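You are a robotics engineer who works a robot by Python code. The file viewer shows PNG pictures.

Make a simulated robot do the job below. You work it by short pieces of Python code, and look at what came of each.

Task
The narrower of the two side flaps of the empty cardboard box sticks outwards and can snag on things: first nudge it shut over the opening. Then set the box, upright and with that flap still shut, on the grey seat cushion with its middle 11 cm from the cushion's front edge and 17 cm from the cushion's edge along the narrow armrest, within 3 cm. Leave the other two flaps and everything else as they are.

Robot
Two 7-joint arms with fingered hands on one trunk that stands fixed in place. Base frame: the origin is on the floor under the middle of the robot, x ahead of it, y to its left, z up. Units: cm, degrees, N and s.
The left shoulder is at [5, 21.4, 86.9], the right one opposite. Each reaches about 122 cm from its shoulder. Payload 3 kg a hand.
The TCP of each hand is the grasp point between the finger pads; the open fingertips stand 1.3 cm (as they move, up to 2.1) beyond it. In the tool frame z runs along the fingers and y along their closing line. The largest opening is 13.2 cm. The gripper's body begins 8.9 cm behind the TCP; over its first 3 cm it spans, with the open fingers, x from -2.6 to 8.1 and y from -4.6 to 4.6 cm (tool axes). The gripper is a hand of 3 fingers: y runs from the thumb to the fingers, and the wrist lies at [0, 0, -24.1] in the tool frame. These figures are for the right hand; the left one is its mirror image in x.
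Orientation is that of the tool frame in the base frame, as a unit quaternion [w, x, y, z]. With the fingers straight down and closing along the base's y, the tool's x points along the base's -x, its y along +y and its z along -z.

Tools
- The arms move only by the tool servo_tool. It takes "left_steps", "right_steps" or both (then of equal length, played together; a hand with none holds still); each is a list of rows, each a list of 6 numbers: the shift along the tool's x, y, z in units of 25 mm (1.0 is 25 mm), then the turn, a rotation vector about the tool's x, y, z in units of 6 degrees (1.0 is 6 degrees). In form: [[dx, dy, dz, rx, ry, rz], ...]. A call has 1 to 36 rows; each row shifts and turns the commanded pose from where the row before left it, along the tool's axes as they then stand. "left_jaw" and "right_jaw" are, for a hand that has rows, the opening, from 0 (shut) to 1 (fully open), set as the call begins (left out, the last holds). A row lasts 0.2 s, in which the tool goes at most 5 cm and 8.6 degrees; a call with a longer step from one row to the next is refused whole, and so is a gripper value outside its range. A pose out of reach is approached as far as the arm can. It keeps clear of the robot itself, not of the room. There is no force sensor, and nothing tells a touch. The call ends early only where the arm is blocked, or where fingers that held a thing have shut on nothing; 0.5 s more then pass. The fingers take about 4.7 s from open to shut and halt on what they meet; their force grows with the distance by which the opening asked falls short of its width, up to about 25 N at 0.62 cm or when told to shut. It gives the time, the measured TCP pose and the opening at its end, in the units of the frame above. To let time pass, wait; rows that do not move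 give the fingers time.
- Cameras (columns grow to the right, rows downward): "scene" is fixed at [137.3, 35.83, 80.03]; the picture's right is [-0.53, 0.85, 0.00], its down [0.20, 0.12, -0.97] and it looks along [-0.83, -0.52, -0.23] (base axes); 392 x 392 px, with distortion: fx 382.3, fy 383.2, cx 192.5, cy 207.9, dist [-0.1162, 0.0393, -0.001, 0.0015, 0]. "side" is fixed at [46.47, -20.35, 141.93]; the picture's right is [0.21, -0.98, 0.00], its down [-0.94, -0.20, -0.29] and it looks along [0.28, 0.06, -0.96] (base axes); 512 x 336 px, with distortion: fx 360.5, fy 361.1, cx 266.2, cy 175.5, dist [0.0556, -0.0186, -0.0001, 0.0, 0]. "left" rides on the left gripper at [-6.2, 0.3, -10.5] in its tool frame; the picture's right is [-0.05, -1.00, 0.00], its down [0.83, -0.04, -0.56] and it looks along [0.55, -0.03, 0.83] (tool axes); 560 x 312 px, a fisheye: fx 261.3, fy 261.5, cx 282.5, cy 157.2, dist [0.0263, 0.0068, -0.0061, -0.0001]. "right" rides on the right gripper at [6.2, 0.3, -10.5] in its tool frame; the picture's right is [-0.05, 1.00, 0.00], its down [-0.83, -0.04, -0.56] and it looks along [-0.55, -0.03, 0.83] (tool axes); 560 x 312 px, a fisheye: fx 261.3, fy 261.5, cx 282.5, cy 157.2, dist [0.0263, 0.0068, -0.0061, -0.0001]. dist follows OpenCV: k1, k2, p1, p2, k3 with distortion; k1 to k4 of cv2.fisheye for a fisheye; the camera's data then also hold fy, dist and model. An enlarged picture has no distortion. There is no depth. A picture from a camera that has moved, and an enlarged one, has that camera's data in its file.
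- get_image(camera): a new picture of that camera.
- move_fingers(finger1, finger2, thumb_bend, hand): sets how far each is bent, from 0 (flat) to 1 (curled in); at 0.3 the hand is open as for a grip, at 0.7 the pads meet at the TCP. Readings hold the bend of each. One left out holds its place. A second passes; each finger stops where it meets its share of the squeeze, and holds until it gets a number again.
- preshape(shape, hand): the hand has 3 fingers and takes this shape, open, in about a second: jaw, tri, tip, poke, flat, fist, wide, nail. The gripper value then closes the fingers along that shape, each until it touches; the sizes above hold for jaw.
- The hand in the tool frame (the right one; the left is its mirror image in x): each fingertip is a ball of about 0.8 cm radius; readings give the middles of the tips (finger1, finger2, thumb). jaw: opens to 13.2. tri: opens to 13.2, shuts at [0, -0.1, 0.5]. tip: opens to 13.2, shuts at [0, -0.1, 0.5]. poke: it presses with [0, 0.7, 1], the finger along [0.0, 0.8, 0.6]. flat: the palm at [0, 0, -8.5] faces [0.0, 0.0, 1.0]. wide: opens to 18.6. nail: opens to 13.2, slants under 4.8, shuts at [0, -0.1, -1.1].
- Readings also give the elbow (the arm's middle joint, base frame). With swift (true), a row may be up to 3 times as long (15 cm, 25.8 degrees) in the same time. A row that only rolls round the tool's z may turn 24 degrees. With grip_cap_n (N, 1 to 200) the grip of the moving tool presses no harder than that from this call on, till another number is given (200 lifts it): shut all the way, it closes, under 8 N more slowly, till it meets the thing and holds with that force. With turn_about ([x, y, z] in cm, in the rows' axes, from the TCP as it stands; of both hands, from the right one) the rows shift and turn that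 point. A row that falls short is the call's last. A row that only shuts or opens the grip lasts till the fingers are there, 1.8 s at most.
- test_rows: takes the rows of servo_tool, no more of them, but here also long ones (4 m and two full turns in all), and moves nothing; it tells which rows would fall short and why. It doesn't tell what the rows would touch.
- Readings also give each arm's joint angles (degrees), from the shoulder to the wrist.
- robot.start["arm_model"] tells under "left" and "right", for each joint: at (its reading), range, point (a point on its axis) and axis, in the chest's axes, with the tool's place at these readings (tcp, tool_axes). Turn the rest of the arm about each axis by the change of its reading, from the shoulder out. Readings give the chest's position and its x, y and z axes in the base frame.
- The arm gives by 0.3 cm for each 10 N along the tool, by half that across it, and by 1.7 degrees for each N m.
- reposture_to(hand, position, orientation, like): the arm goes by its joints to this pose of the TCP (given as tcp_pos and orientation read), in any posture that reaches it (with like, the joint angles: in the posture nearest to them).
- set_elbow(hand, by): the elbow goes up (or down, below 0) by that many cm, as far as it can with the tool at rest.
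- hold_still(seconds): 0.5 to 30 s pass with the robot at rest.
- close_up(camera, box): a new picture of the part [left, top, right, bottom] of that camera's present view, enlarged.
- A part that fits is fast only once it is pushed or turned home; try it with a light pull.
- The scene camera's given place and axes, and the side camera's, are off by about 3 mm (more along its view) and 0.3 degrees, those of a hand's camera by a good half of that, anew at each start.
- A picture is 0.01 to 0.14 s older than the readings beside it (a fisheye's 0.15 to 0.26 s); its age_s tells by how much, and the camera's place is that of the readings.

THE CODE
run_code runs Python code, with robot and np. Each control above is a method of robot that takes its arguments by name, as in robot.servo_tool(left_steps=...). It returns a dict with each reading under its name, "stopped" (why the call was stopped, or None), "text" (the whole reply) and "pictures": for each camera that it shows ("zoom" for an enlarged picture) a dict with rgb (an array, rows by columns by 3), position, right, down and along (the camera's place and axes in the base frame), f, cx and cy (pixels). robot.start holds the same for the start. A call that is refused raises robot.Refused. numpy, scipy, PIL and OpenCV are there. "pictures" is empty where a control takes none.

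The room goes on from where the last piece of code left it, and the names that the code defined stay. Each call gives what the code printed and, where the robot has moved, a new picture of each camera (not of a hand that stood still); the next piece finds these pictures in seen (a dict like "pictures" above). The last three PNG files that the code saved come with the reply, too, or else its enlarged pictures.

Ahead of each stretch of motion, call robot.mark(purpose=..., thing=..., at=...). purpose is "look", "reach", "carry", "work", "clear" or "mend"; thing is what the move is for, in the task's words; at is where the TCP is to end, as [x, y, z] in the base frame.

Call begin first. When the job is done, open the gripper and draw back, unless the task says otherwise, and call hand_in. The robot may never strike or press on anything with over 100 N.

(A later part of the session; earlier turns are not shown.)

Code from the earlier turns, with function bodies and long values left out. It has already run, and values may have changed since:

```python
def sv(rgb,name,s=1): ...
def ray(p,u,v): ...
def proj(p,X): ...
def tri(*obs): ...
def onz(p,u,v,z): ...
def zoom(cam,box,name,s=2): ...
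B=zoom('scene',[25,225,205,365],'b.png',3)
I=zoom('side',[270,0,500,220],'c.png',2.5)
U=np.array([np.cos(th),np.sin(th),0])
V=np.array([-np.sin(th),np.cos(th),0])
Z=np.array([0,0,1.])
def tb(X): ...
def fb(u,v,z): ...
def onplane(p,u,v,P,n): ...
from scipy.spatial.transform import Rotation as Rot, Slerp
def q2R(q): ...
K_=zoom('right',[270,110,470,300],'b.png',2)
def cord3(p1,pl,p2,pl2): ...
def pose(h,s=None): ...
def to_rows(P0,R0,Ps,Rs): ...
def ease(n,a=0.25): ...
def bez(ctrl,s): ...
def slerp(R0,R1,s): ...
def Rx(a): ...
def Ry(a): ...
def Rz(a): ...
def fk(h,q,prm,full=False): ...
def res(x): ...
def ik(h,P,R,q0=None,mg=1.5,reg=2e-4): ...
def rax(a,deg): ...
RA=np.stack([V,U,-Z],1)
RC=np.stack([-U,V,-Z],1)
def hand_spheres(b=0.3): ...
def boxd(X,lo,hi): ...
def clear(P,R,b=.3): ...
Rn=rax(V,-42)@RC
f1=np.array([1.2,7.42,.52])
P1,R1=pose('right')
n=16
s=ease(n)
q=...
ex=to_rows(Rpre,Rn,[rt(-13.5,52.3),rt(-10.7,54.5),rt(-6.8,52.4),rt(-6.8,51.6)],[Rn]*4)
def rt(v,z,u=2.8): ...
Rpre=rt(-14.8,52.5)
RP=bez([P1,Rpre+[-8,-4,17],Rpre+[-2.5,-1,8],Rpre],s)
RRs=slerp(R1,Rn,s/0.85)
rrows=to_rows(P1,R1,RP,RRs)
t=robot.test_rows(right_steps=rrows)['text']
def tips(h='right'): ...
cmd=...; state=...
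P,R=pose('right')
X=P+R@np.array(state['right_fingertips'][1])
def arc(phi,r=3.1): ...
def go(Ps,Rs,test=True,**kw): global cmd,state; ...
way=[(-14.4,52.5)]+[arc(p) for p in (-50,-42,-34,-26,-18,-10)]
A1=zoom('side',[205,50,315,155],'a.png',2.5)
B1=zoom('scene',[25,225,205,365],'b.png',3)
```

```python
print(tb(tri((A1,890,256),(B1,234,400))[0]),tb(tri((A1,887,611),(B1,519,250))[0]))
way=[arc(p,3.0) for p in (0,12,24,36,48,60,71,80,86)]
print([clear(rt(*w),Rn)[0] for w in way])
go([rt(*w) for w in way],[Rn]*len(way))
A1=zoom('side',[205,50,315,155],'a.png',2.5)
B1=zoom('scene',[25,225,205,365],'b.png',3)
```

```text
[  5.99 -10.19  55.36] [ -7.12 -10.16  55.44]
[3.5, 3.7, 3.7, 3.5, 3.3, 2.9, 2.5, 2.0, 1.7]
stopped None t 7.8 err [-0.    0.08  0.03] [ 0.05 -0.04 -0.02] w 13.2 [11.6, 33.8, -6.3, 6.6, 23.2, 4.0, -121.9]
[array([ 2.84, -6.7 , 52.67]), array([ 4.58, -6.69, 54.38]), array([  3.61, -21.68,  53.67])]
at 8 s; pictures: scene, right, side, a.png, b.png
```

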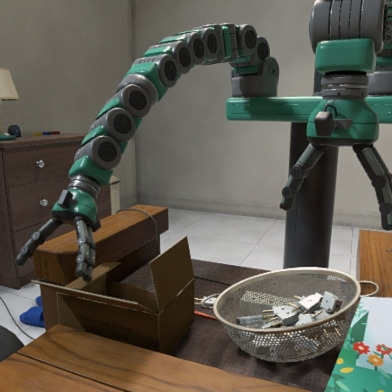

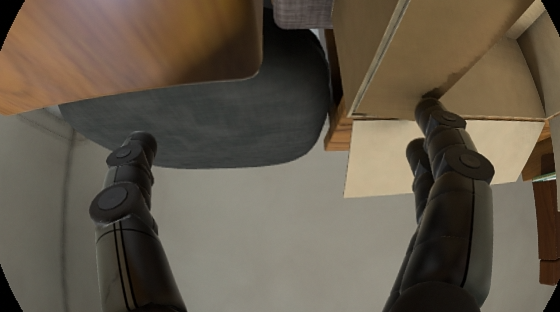

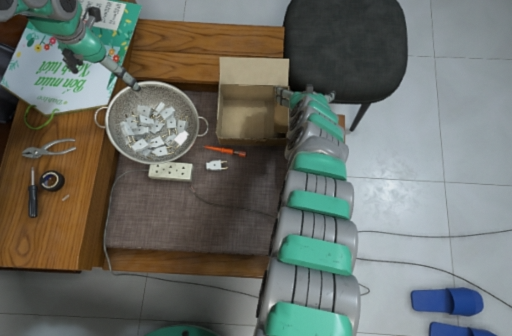

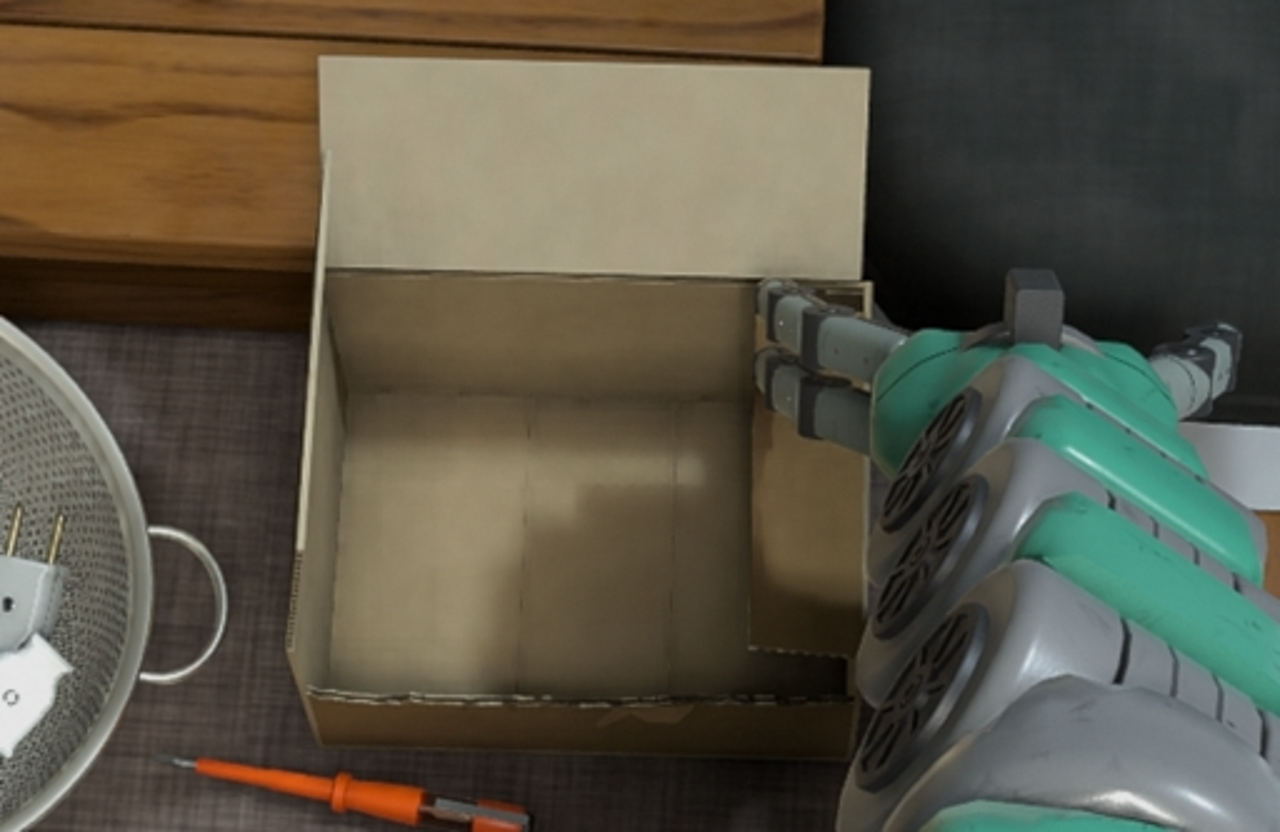

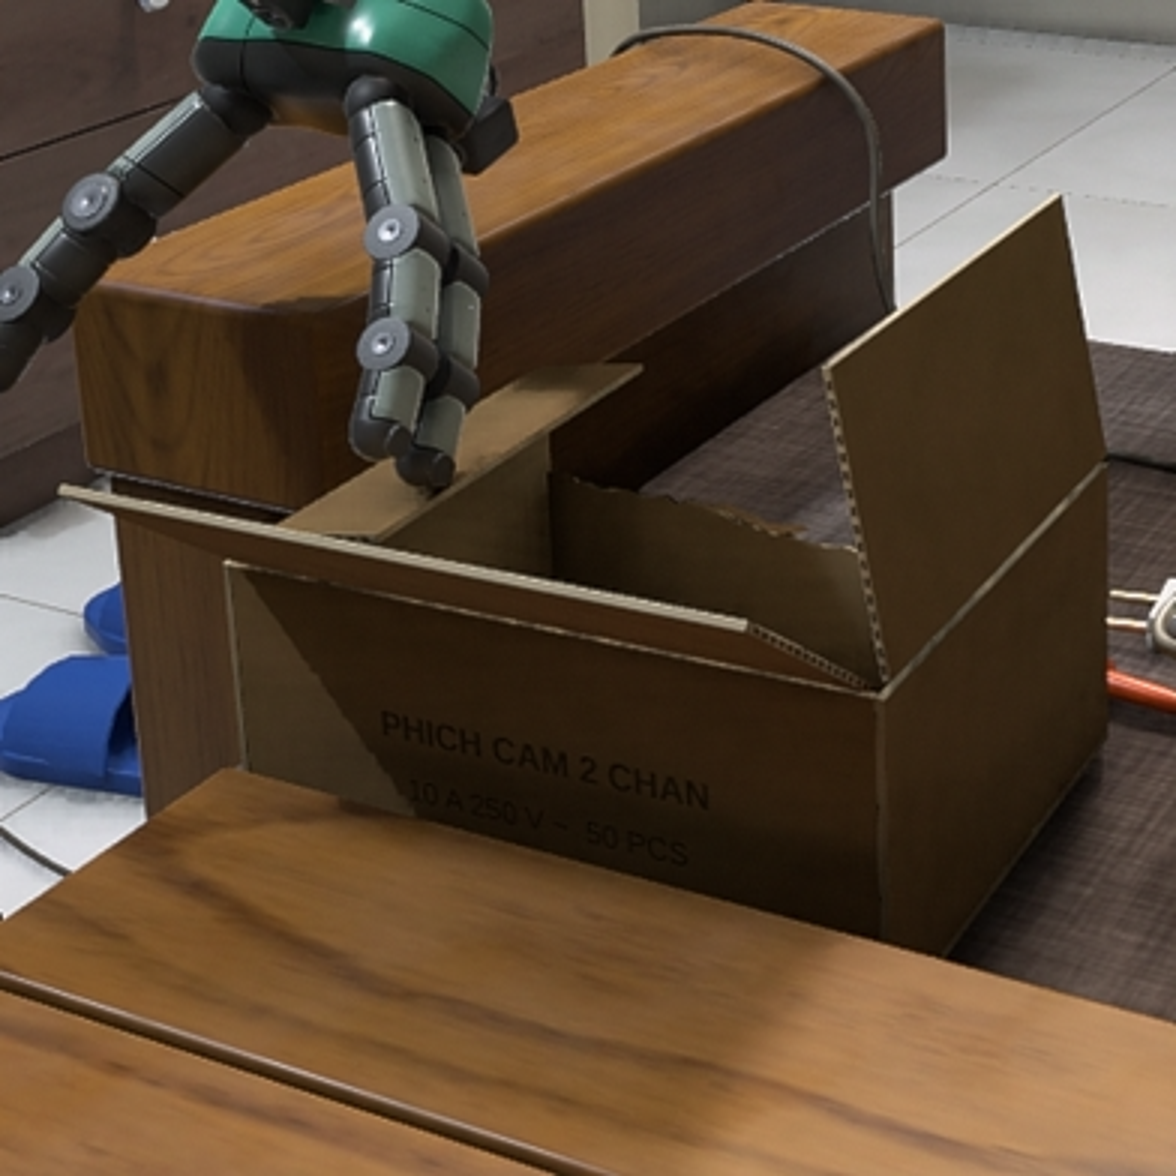

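```python
print('flap tip',tb(tri((A1,750,647),(B1,641,367))[0]))
go([rt(-6.75,52.42),rt(-6.75,52.27)],[Rn]*2)
A1=zoom('side',[205,50,315,155],'a.png',2.5)
B1=zoom('scene',[25,225,205,365],'b.png',3)
Rg=rax(V,-12)@RA
Gp=fb(-7.3,-1.2,45.3);Gpre=fb(-7.4,-1.2,50.5)
n=20;s=ease(n)
P1=cmd[0]
RP=bez([P1,P1+[-1,0,8],Gpre+[1,-3,13],Gpre+[0,0,7],Gpre],s);RRs=slerp(Rn,Rg,np.r_[0,0,ease(17,.15),1])
rrows=to_rows(*cmd,RP,RRs);q=None
for i in range(n):
    q,e=ik('right',RP[i],RRs[i],q,mg=1);b=min(.61,.3+.4*(i*.2)/4.7)
    print(tb(RP[i]),round(np.linalg.norm(rrows[i][:3])*2.5,1),round(np.linalg.norm(rrows[i][3:])*6,1),clear(RP[i],RRs[i],b),clear(RP[i],RRs[i],.61),q,e)
print(clear(Gp,Rg,.61))
print(robot.test_rows(right_steps=rrows+to_rows(Gpre,Rg,[Gp],[Rg]))['text'])
```

```text
flap tip [-7.04 -5.77 52.13]
stopped None t 8.6 err [-0.03 -0.02 -0.1 ] [ 0.05 -0.04 -0.02] w 13.2 [11.5, 34.1, -6.2, 6.4, 23.1, 4.0, -121.9]
[array([ 2.8 , -6.76, 52.13]), array([ 4.54, -6.75, 53.84]), array([  3.57, -21.74,  53.13])]
[  3.32 -14.16  53.63] 0.2 0.0 [1.5, 14.1, 1.1, 1.7] [1.5, 16.9, -1.1, 2.3] [  12.    34.    -6.5    6.5   23.3    4.  -122.1] 0.0
[  3.23 -14.13  54.16] 0.5 0.0 [2.0, 14.3, 1.2, 1.7] [2.0, 16.9, -1.1, 2.3] [  12.5   33.6   -6.9    6.9   23.5    3.8 -122. ] 0.0
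[  3.02 -13.99  55.01] 0.9 1.3 [3.0, 14.3, 1.5, 1.7] [3.0, 16.7, -0.8, 2.4] [  12.    32.9   -6.8    7.6   23.9    3.6 -120.6] 0.0
[  2.6  -13.66  56.12] 1.2 3.8 [3.2, 14.1, 1.8, 1.8] [3.4, 16.3, -0.4, 2.5] [   8.8   31.8   -5.2    8.8   24.     3.3 -116.6] 0.0
[  1.88 -13.02  57.39] 1.6 6.3 [3.1, 13.6, 2.9, 2.5] [3.5, 15.5, 1.0, 3.1] [   2.2   30.6   -1.4   10.    22.1    3.3 -109. ] 0.0
[  0.91 -12.08  58.53] 1.8 6.5 [2.6, 12.9, 4.2, 3.6] [3.6, 14.6, 2.3, 4.1] [ -5.2  29.5   3.1  11.   17.1   3.6 -99.3] 0.0
[ -0.17 -10.97  59.39] 1.8 6.5 [2.5, 12.1, 4.0, 4.7] [3.6, 13.7, 3.2, 5.4] [-12.4  28.8   7.5  11.5   9.8   4.2 -87.8] 0.0
[-1.3  -9.74 59.96] 1.8 6.5 [2.9, 11.4, 3.4, 5.7] [4.2, 12.8, 3.7, 6.5] [-18.5  28.3  11.1  11.6   2.8   5.1 -76.5] 0.0
[-2.45 -8.42 60.24] 1.8 6.5 [3.3, 10.5, 3.1, 6.5] [5.2, 11.8, 3.9, 7.5] [-23.6  28.   13.9  11.6  -2.5   6.  -66.3] 0.0
[-3.59 -7.06 60.2 ] 1.8 6.5 [4.2, 9.6, 3.0, 7.2] [6.2, 10.8, 3.8, 8.4] [-27.4  27.8  15.9  11.5  -5.9   7.  -57.3] 0.0
[-4.65 -5.71 59.81] 1.8 6.5 [5.4, 8.7, 2.7, 7.8] [7.1, 9.6, 4.0, 9.1] [-30.3  27.8  17.1  11.3  -7.6   8.  -49.5] 0.0
[-5.59 -4.42 59.05] 1.8 6.5 [6.7, 7.7, 3.1, 8.2] [7.9, 8.5, 4.3, 9.7] [-32.1  28.1  17.6  10.9  -7.7   9.  -42.6] 0.0
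[-6.35 -3.29 57.92] 1.8 6.5 [8.1, 7.0, 4.1, 8.7] [8.8, 7.4, 4.8, 10.0] [-32.9  28.5  17.5  10.5  -6.2  10.  -36.6] 0.0
[-6.88 -2.39 56.49] 1.8 6.5 [9.1, 6.4, 5.4, 9.2] [9.5, 6.6, 5.6, 10.0] [-32.6  29.3  16.7   9.8  -3.7  11.  -31.3] 0.0
[-7.19 -1.77 54.87] 1.8 6.5 [10.1, 6.0, 6.5, 9.2] [10.3, 6.0, 6.4, 10.0] [-31.4  30.2  15.5   8.9  -0.6  12.2 -26.2] 0.0
[-7.34 -1.42 53.32] 1.6 6.5 [10.9, 4.6, 6.7, 9.5] [11.0, 4.6, 6.5, 10.1] [-29.6  31.2  14.1   7.8   2.4  13.5 -21.1] 0.0
[-7.39 -1.27 52.09] 1.2 6.3 [10.9, 3.5, 6.4, 9.7] [10.8, 3.5, 6.3, 10.1] [-27.4  32.1  12.7   6.6   5.   14.8 -16.1] 0.0
[-7.4  -1.21 51.21] 0.9 3.8 [10.7, 2.8, 6.2, 9.9] [10.7, 2.8, 6.2, 10.0] [-25.8  32.8  11.8   5.8   6.5  15.6 -13. ] 0.0
[-7.4  -1.2  50.68] 0.5 1.3 [10.5, 2.5, 6.1, 10.0] [10.5, 2.5, 6.1, 10.0] [-25.1  33.2  11.4   5.4   7.1  15.9 -11.9] 0.0
[-7.4 -1.2 50.5] 0.2 0.0 [10.4, 2.4, 6.1, 10.0] [10.4, 2.4, 6.1, 10.0] [-25.1  33.2  11.3   5.4   7.2  15.9 -11.9] 0.0
[7.9, 1.4, 4.3, 9.9]
every row is in reach
right fingertips at the last pose, as now bent (base frame): [[90.8, -7.0, 46.3], [91.3, -9.3, 46.3], [76.7, -10.9, 43.3]]
at 9 s; pictures: scene, right, side, a.png, b.png
```

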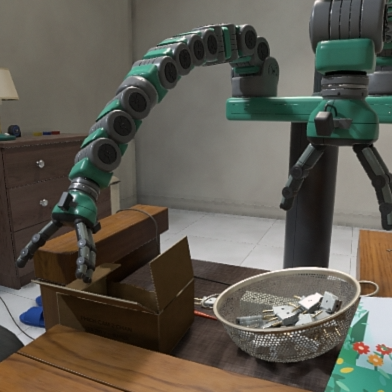

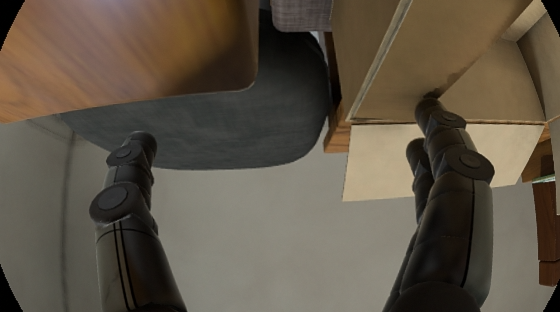

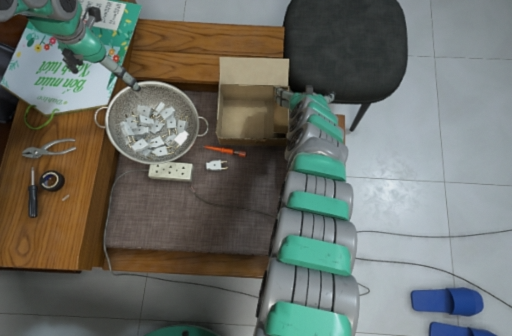

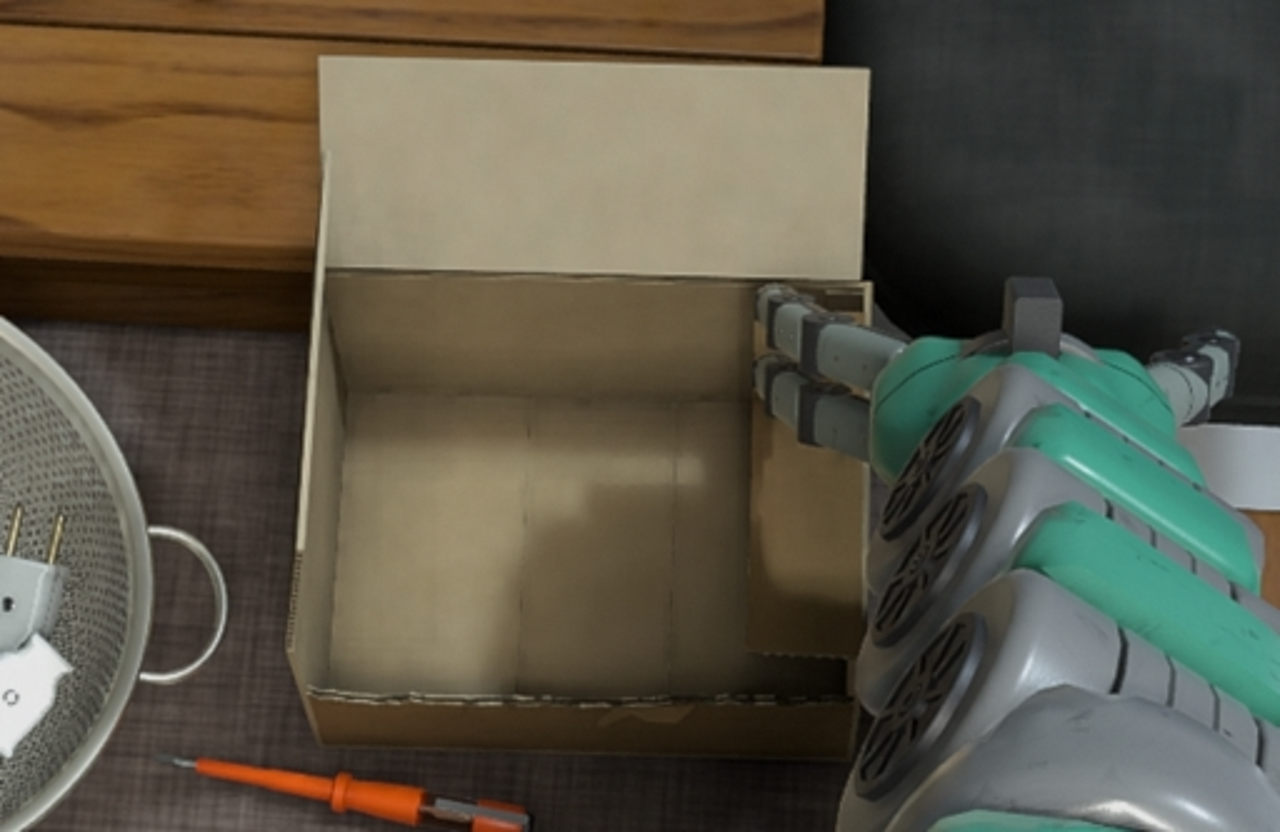

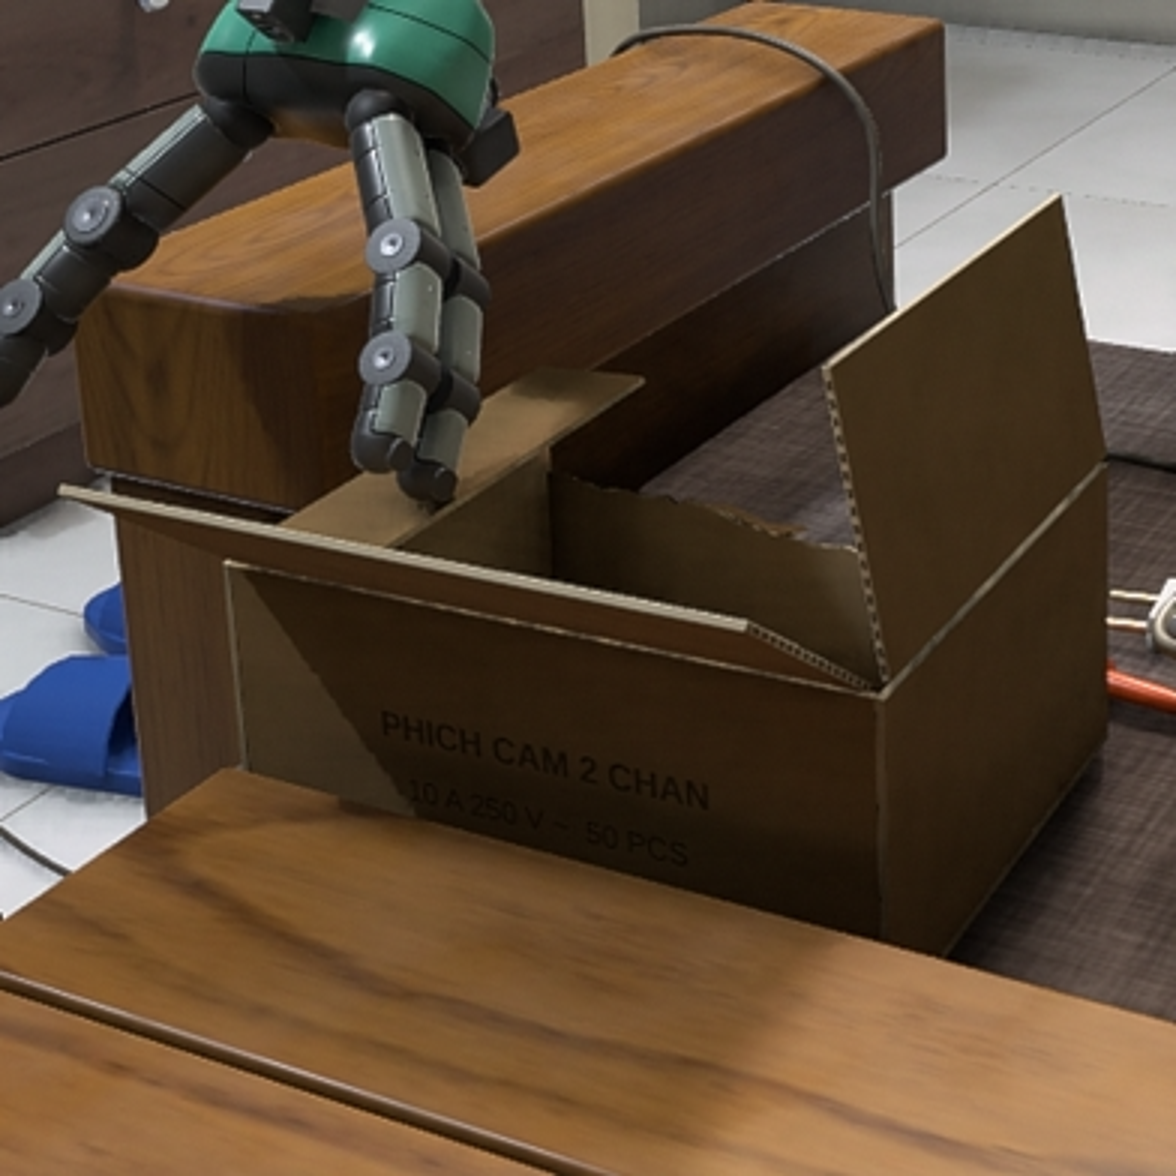

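```python
Gp=fb(-7.3,-1.5,45.3);Gpre=fb(-7.4,-1.5,50.5)
n=19;w=np.minimum(1,np.minimum((np.arange(n)+1.3)/3.5,(n-np.arange(n)-.5)/4));s=np.cumsum(w)/w.sum()
RP=bez([P1,P1+[-1,0,8],Gpre+[1,-3,13],Gpre+[0,0,7],Gpre],s);RRs=slerp(Rn,Rg,np.r_[0,ease(17,.15),1])
print([clear(RP[i],RRs[i],min(.61,.3+.4*(i*.2)/4.7)) for i in range(n)])
robot.mark(purpose='reach',thing='cardboard box (its low front wall)',at=[float(x) for x in Gp])
go(RP,RRs,right_jaw=0.22)
A1=zoom('side',[205,50,315,155],'a.png',2.5)
B1=zoom('scene',[25,205,205,365],'b.png',3)
C1=zoom('right',[170,40,400,260],'c.png',2)
```

```text
[[1.9, 14.1, 1.3, 1.8], [3.1, 14.1, 1.8, 1.8], [3.3, 13.8, 2.4, 2.1], [3.1, 13.2, 3.5, 3.0], [2.6, 12.6, 4.7, 4.0], [2.6, 11.9, 4.2, 5.0], [2.9, 11.2, 3.5, 5.8], [3.2, 10.5, 3.1, 6.5], [3.9, 9.7, 3.0, 7.1], [5.0, 8.9, 2.6, 7.6], [6.2, 8.0, 2.8, 8.0], [7.5, 7.3, 3.7, 8.4], [8.6, 6.9, 4.9, 8.8], [9.6, 6.5, 6.0, 9.1], [10.4, 5.1, 6.3, 9.2], [10.6, 3.9, 6.1, 9.5], [10.4, 3.1, 5.9, 9.8], [10.3, 2.7, 5.8, 9.9], [10.2, 2.5, 5.8, 10.0]]
stopped None t 12.8 err [-0.05  0.06 -0.18] [-0.04 -0.29 -0.26] w 2.94 [-28.1, 33.7, 13.3, 4.7, 8.5, 16.5, -13.4]
[array([-5.23, -0.26, 50.29]), array([-5.22, -2.62, 50.33]), array([-9.77, -1.43, 49.48])]
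at 13 s; pictures: scene, right, side, a.png, b.png, c.png
```

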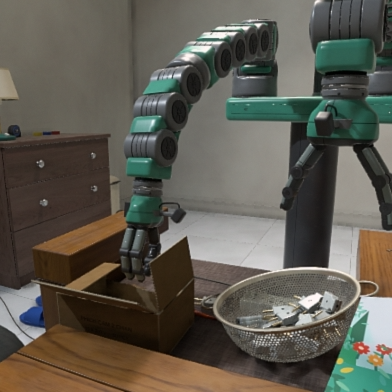

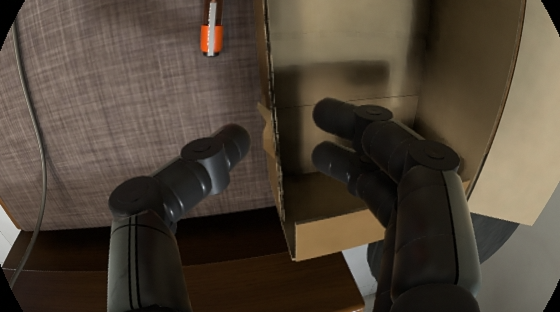

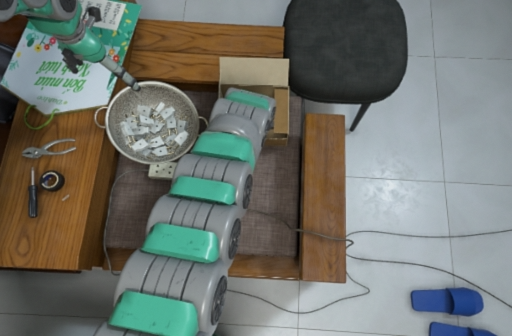

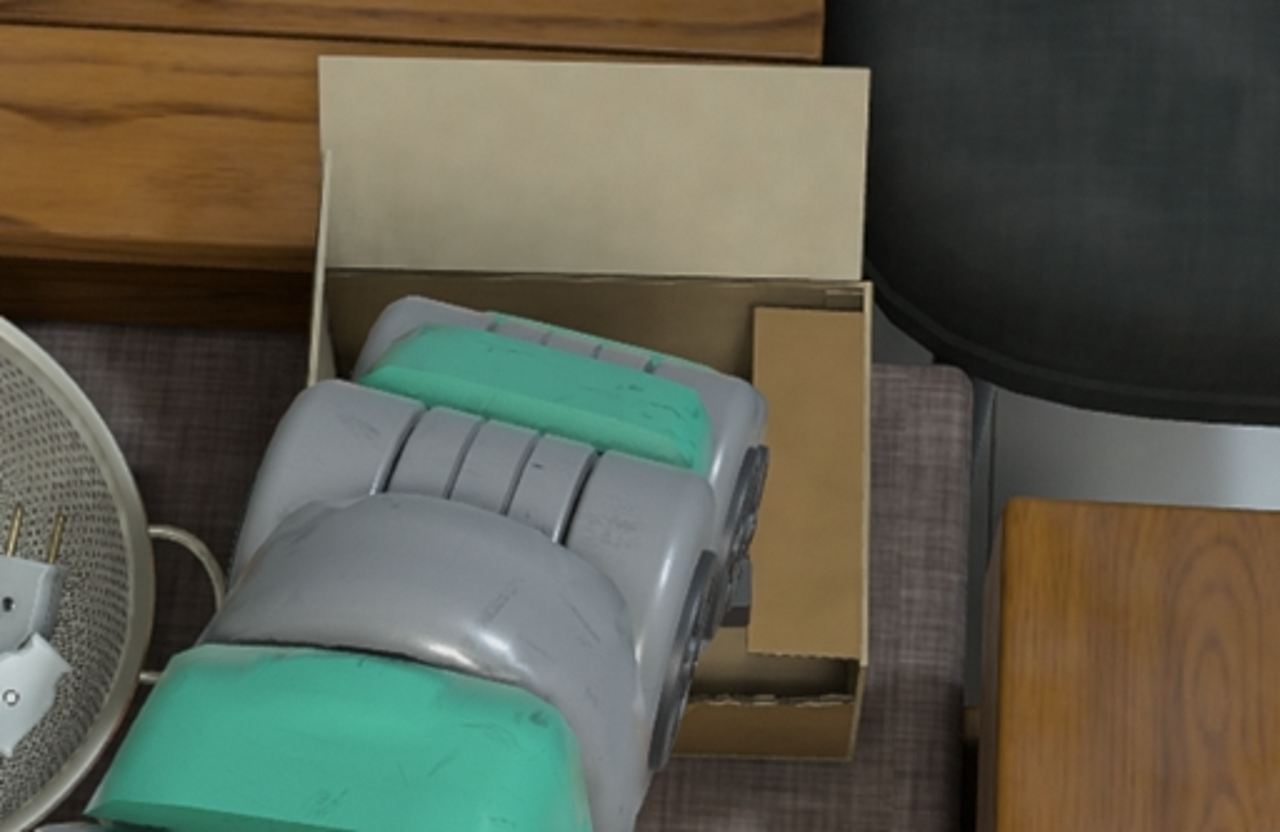

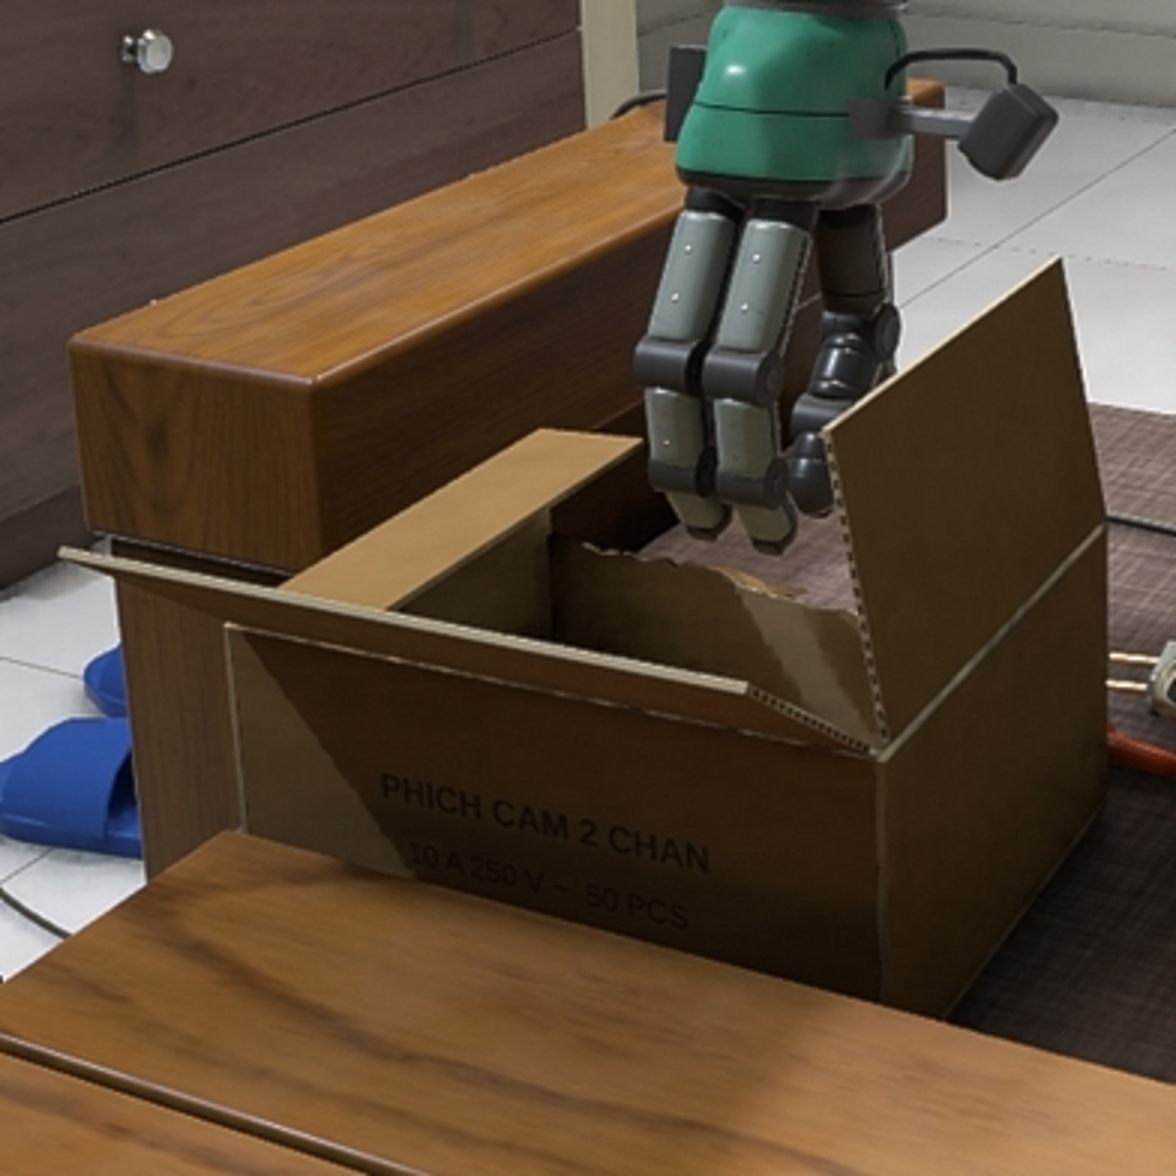

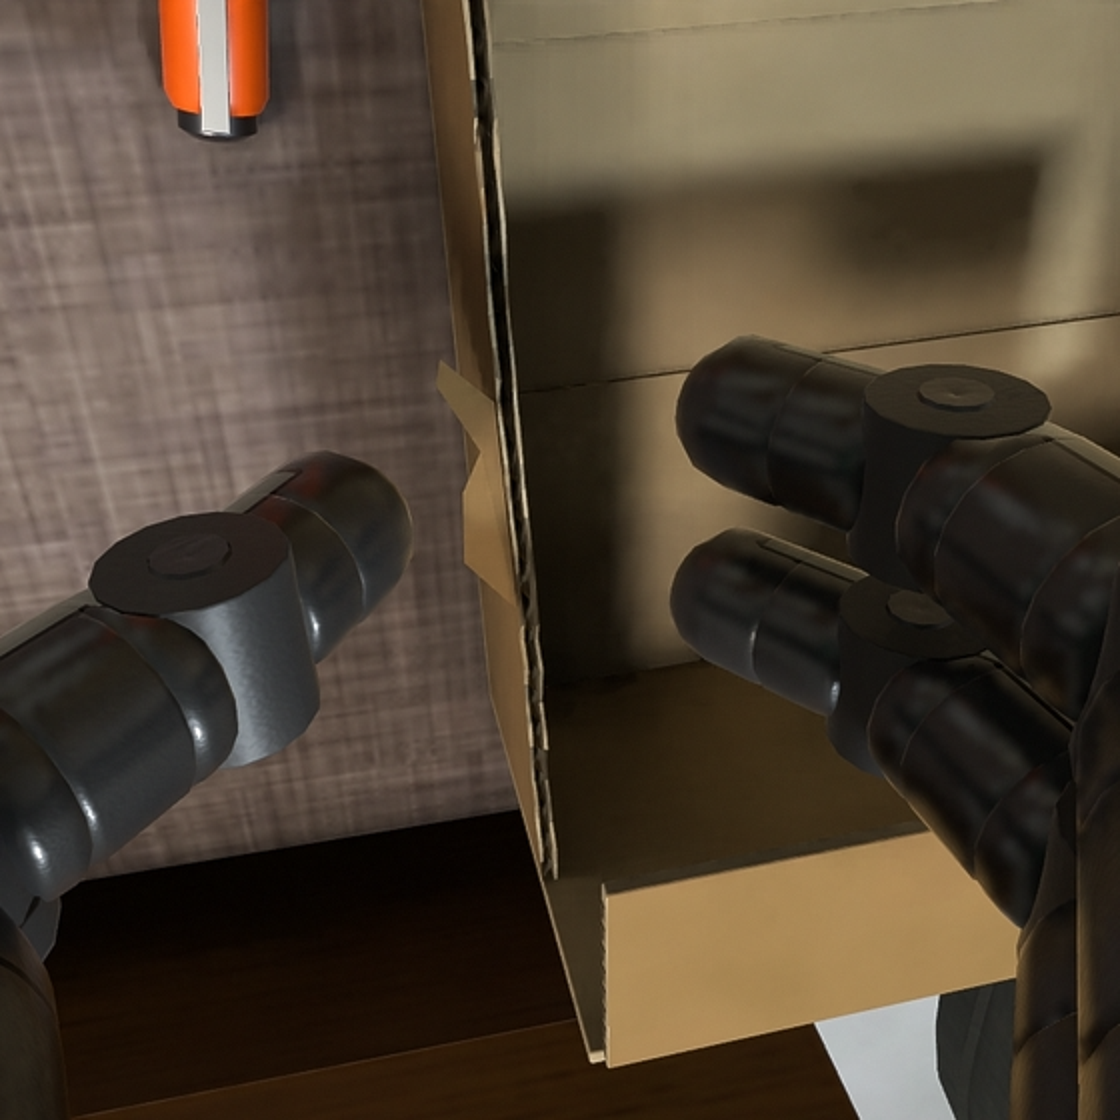

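```python
print(state['right_fingertips'])
wl=[tb(onz(C1,u,v,z)) for u,v,z in [(487,150,47.15),(505,380,47.2),(538,700,47.75)]];print(wl)
print('flap tip',tb(tri((A1,749,651),(B1,643,439),(C1,607,893))[0]))
uw=np.clip(np.mean([x[0] for x in wl]),-7.4,-6.9)
Gp=fb(uw-0.05,-1.5,45.3)
s=ease(6,.35)
go([Gpre+(Gp-Gpre)*x for x in s],[Rg]*6)
if state['stopped'] is None:
    go([Gp],[Rg],test=False,right_jaw=0.0)
print(state['right_fingertips'],state['right_bend'])
A1=zoom('side',[205,50,315,155],'a.png',2.5)
B1=zoom('scene',[25,205,205,365],'b.png',3)
C1=zoom('right',[170,40,400,260],'c.png',2)
```

```text
[[1.17, 2.16, 0.48], [-1.19, 2.16, 0.46], [0.02, -2.46, 0.33]]
[array([-7.34,  1.89, 47.15]), array([-7.33, -0.93, 47.2 ]), array([-7.26, -5.84, 47.75])]
flap tip [-7.13 -5.75 51.77]
stopped None t 14.5 err [ 0.    0.04 -0.01] [-0.04 -0.29 -0.26] w 2.94 [-18.7, 35.9, 6.9, 3.2, 6.6, 16.1, -8.9]
[array([-5.14, -0.28, 45.26]), array([-5.14, -2.64, 45.3 ]), array([-9.69, -1.45, 44.45])]
stopped None t 16.7 err [0.02 0.05 0.  ] [-0.04 -0.29 -0.26] w 0.03 [-18.7, 35.9, 6.9, 3.1, 6.6, 16.1, -8.9]
[array([-6.59, -0.32, 44.95]), array([-6.54, -2.67, 45.1 ]), array([-8.04, -1.44, 44.9 ])]
[[1.13, 0.65, 0.49], [-1.22, 0.72, 0.37], [0.02, -0.78, 0.24]] [0.71, 0.71, 0.71]
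at 17 s; pictures: scene, right, side, a.png, b.png, c.png
```

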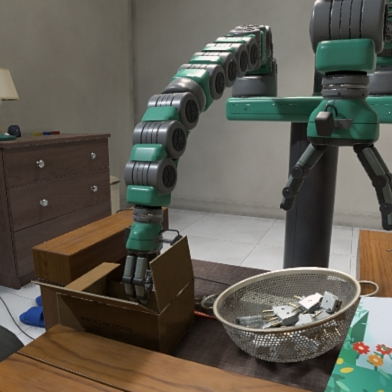

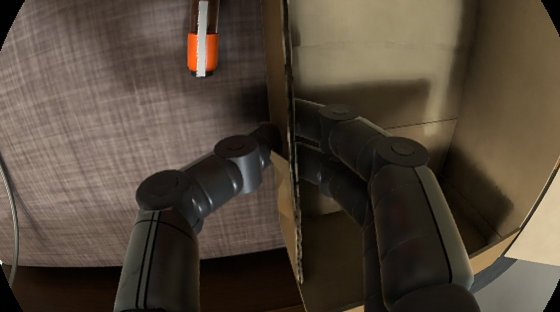

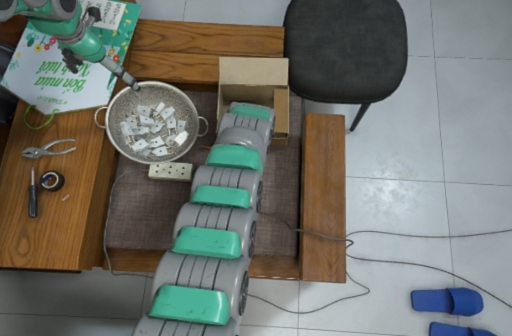

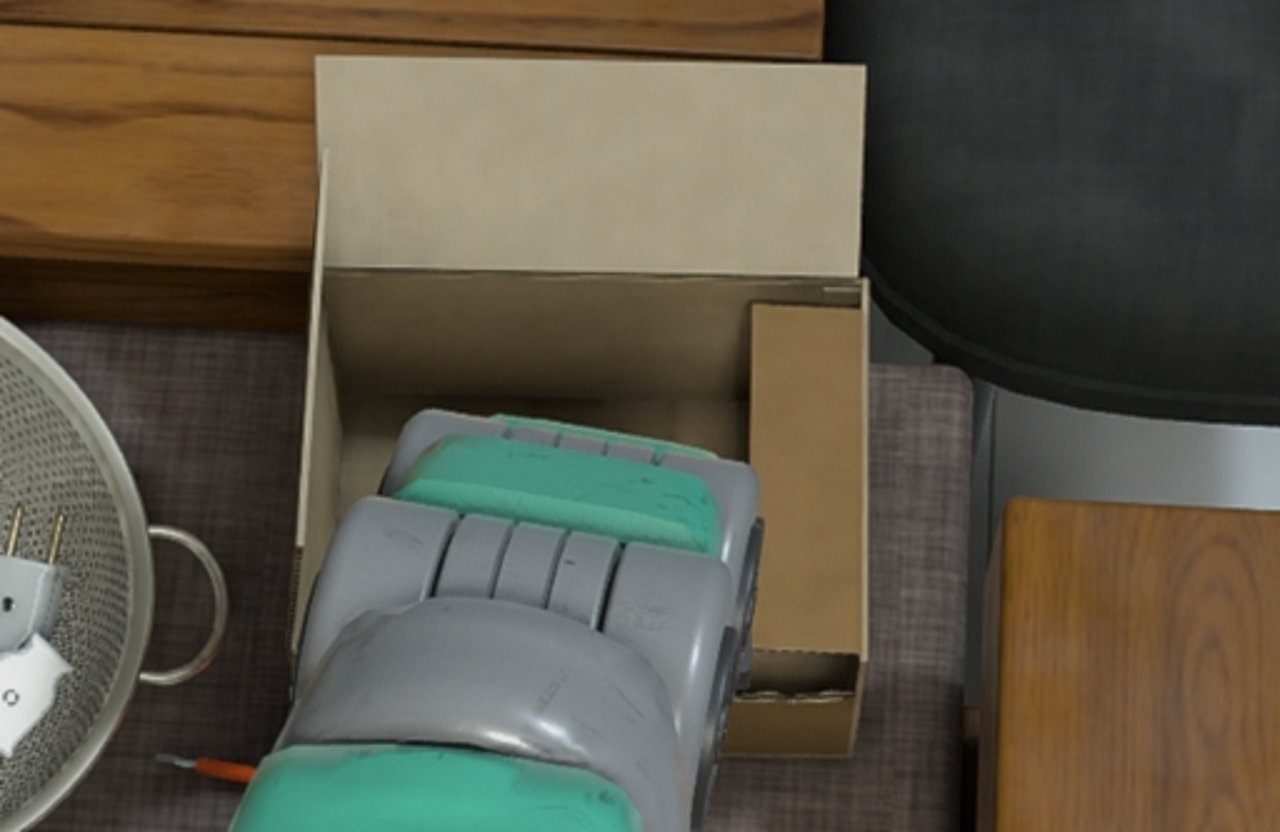

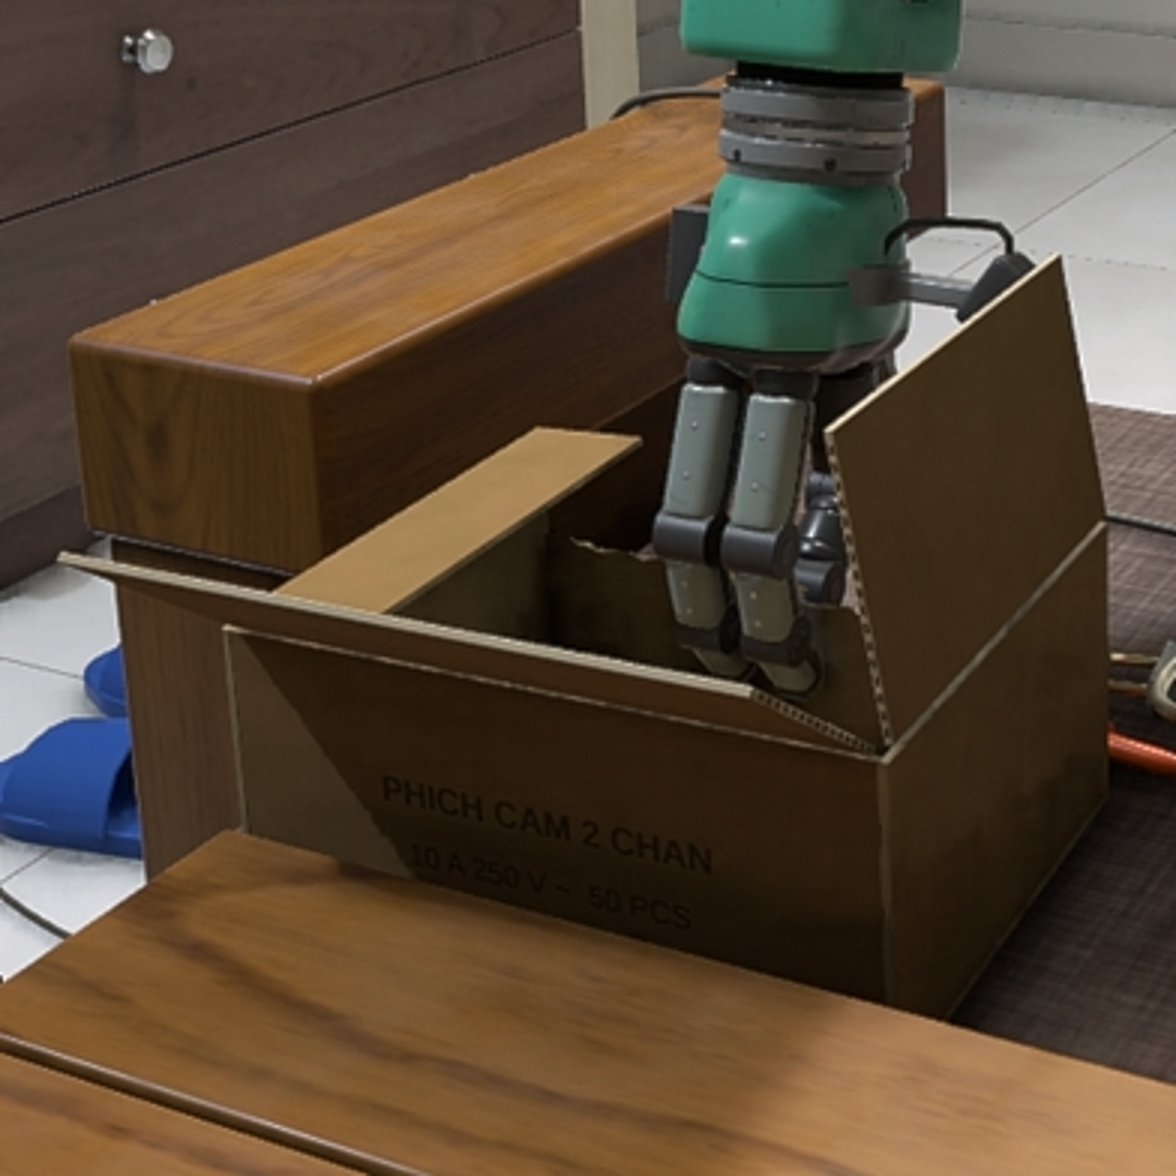

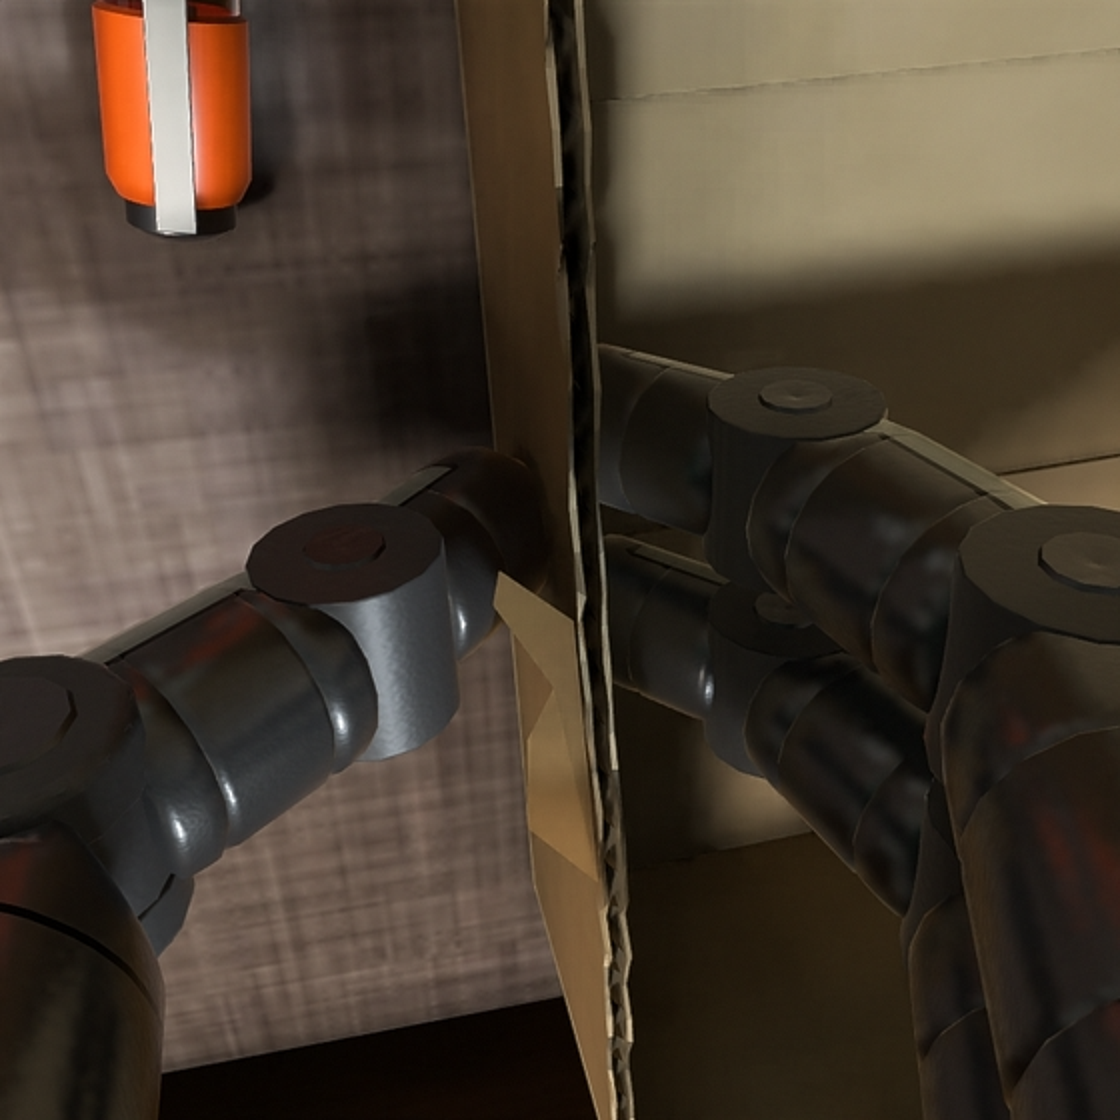

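```python
a=np.radians(9.1);CU=np.array([np.cos(a),np.sin(a),0]);CV=np.array([-np.sin(a),np.cos(a),0]);corner=np.array([54.75,-26.7,0])
def tc(X): X=np.array(X)-corner;return np.array([X@CU,X@CV,X[2]]).round(2)
Rd=rax(Z,-1.9);Rp=Rd@Rg
ctr=corner+11*CU+17.6*CV
Tp=ctr+Rd@(Gp-fb(0.05,0.1,0));print(Tp,tb(Tp))
C0=C1
robot.mark(purpose='carry',thing='cardboard box',at=[float(x) for x in Tp])
Lp=Gp+5*Z-0.7*U
s=ease(7,.35)
go(bez([Gp,Gp+3.5*Z,Lp],s),[Rg]*7)
print(state['right_fingertips'])
A1=zoom('side',[205,40,315,155],'a.png',2.5)
B1=zoom('scene',[25,195,205,365],'b.png',3)
C1=zoom('right',[170,40,400,260],'c.png',2)
```

```text
[ 55.75 -10.3   45.3 ] [-35.05   3.27  45.3 ]
stopped None t 18.4 err [-0.03  0.01 -0.01] [-0.04 -0.29 -0.26] w 0.0 [-19.5, 32.2, 7.8, 7.1, 4.2, 14.4, -9.5]
[array([-7.35, -0.35, 49.94]), array([-7.3 , -2.7 , 49.92]), array([-8.8 , -1.47, 49.89])]
[[1.13, 0.65, 0.49], [-1.22, 0.69, 0.53], [0.02, -0.78, 0.24]]
at 18 s; pictures: scene, right, side, a.png, b.png, c.png
```

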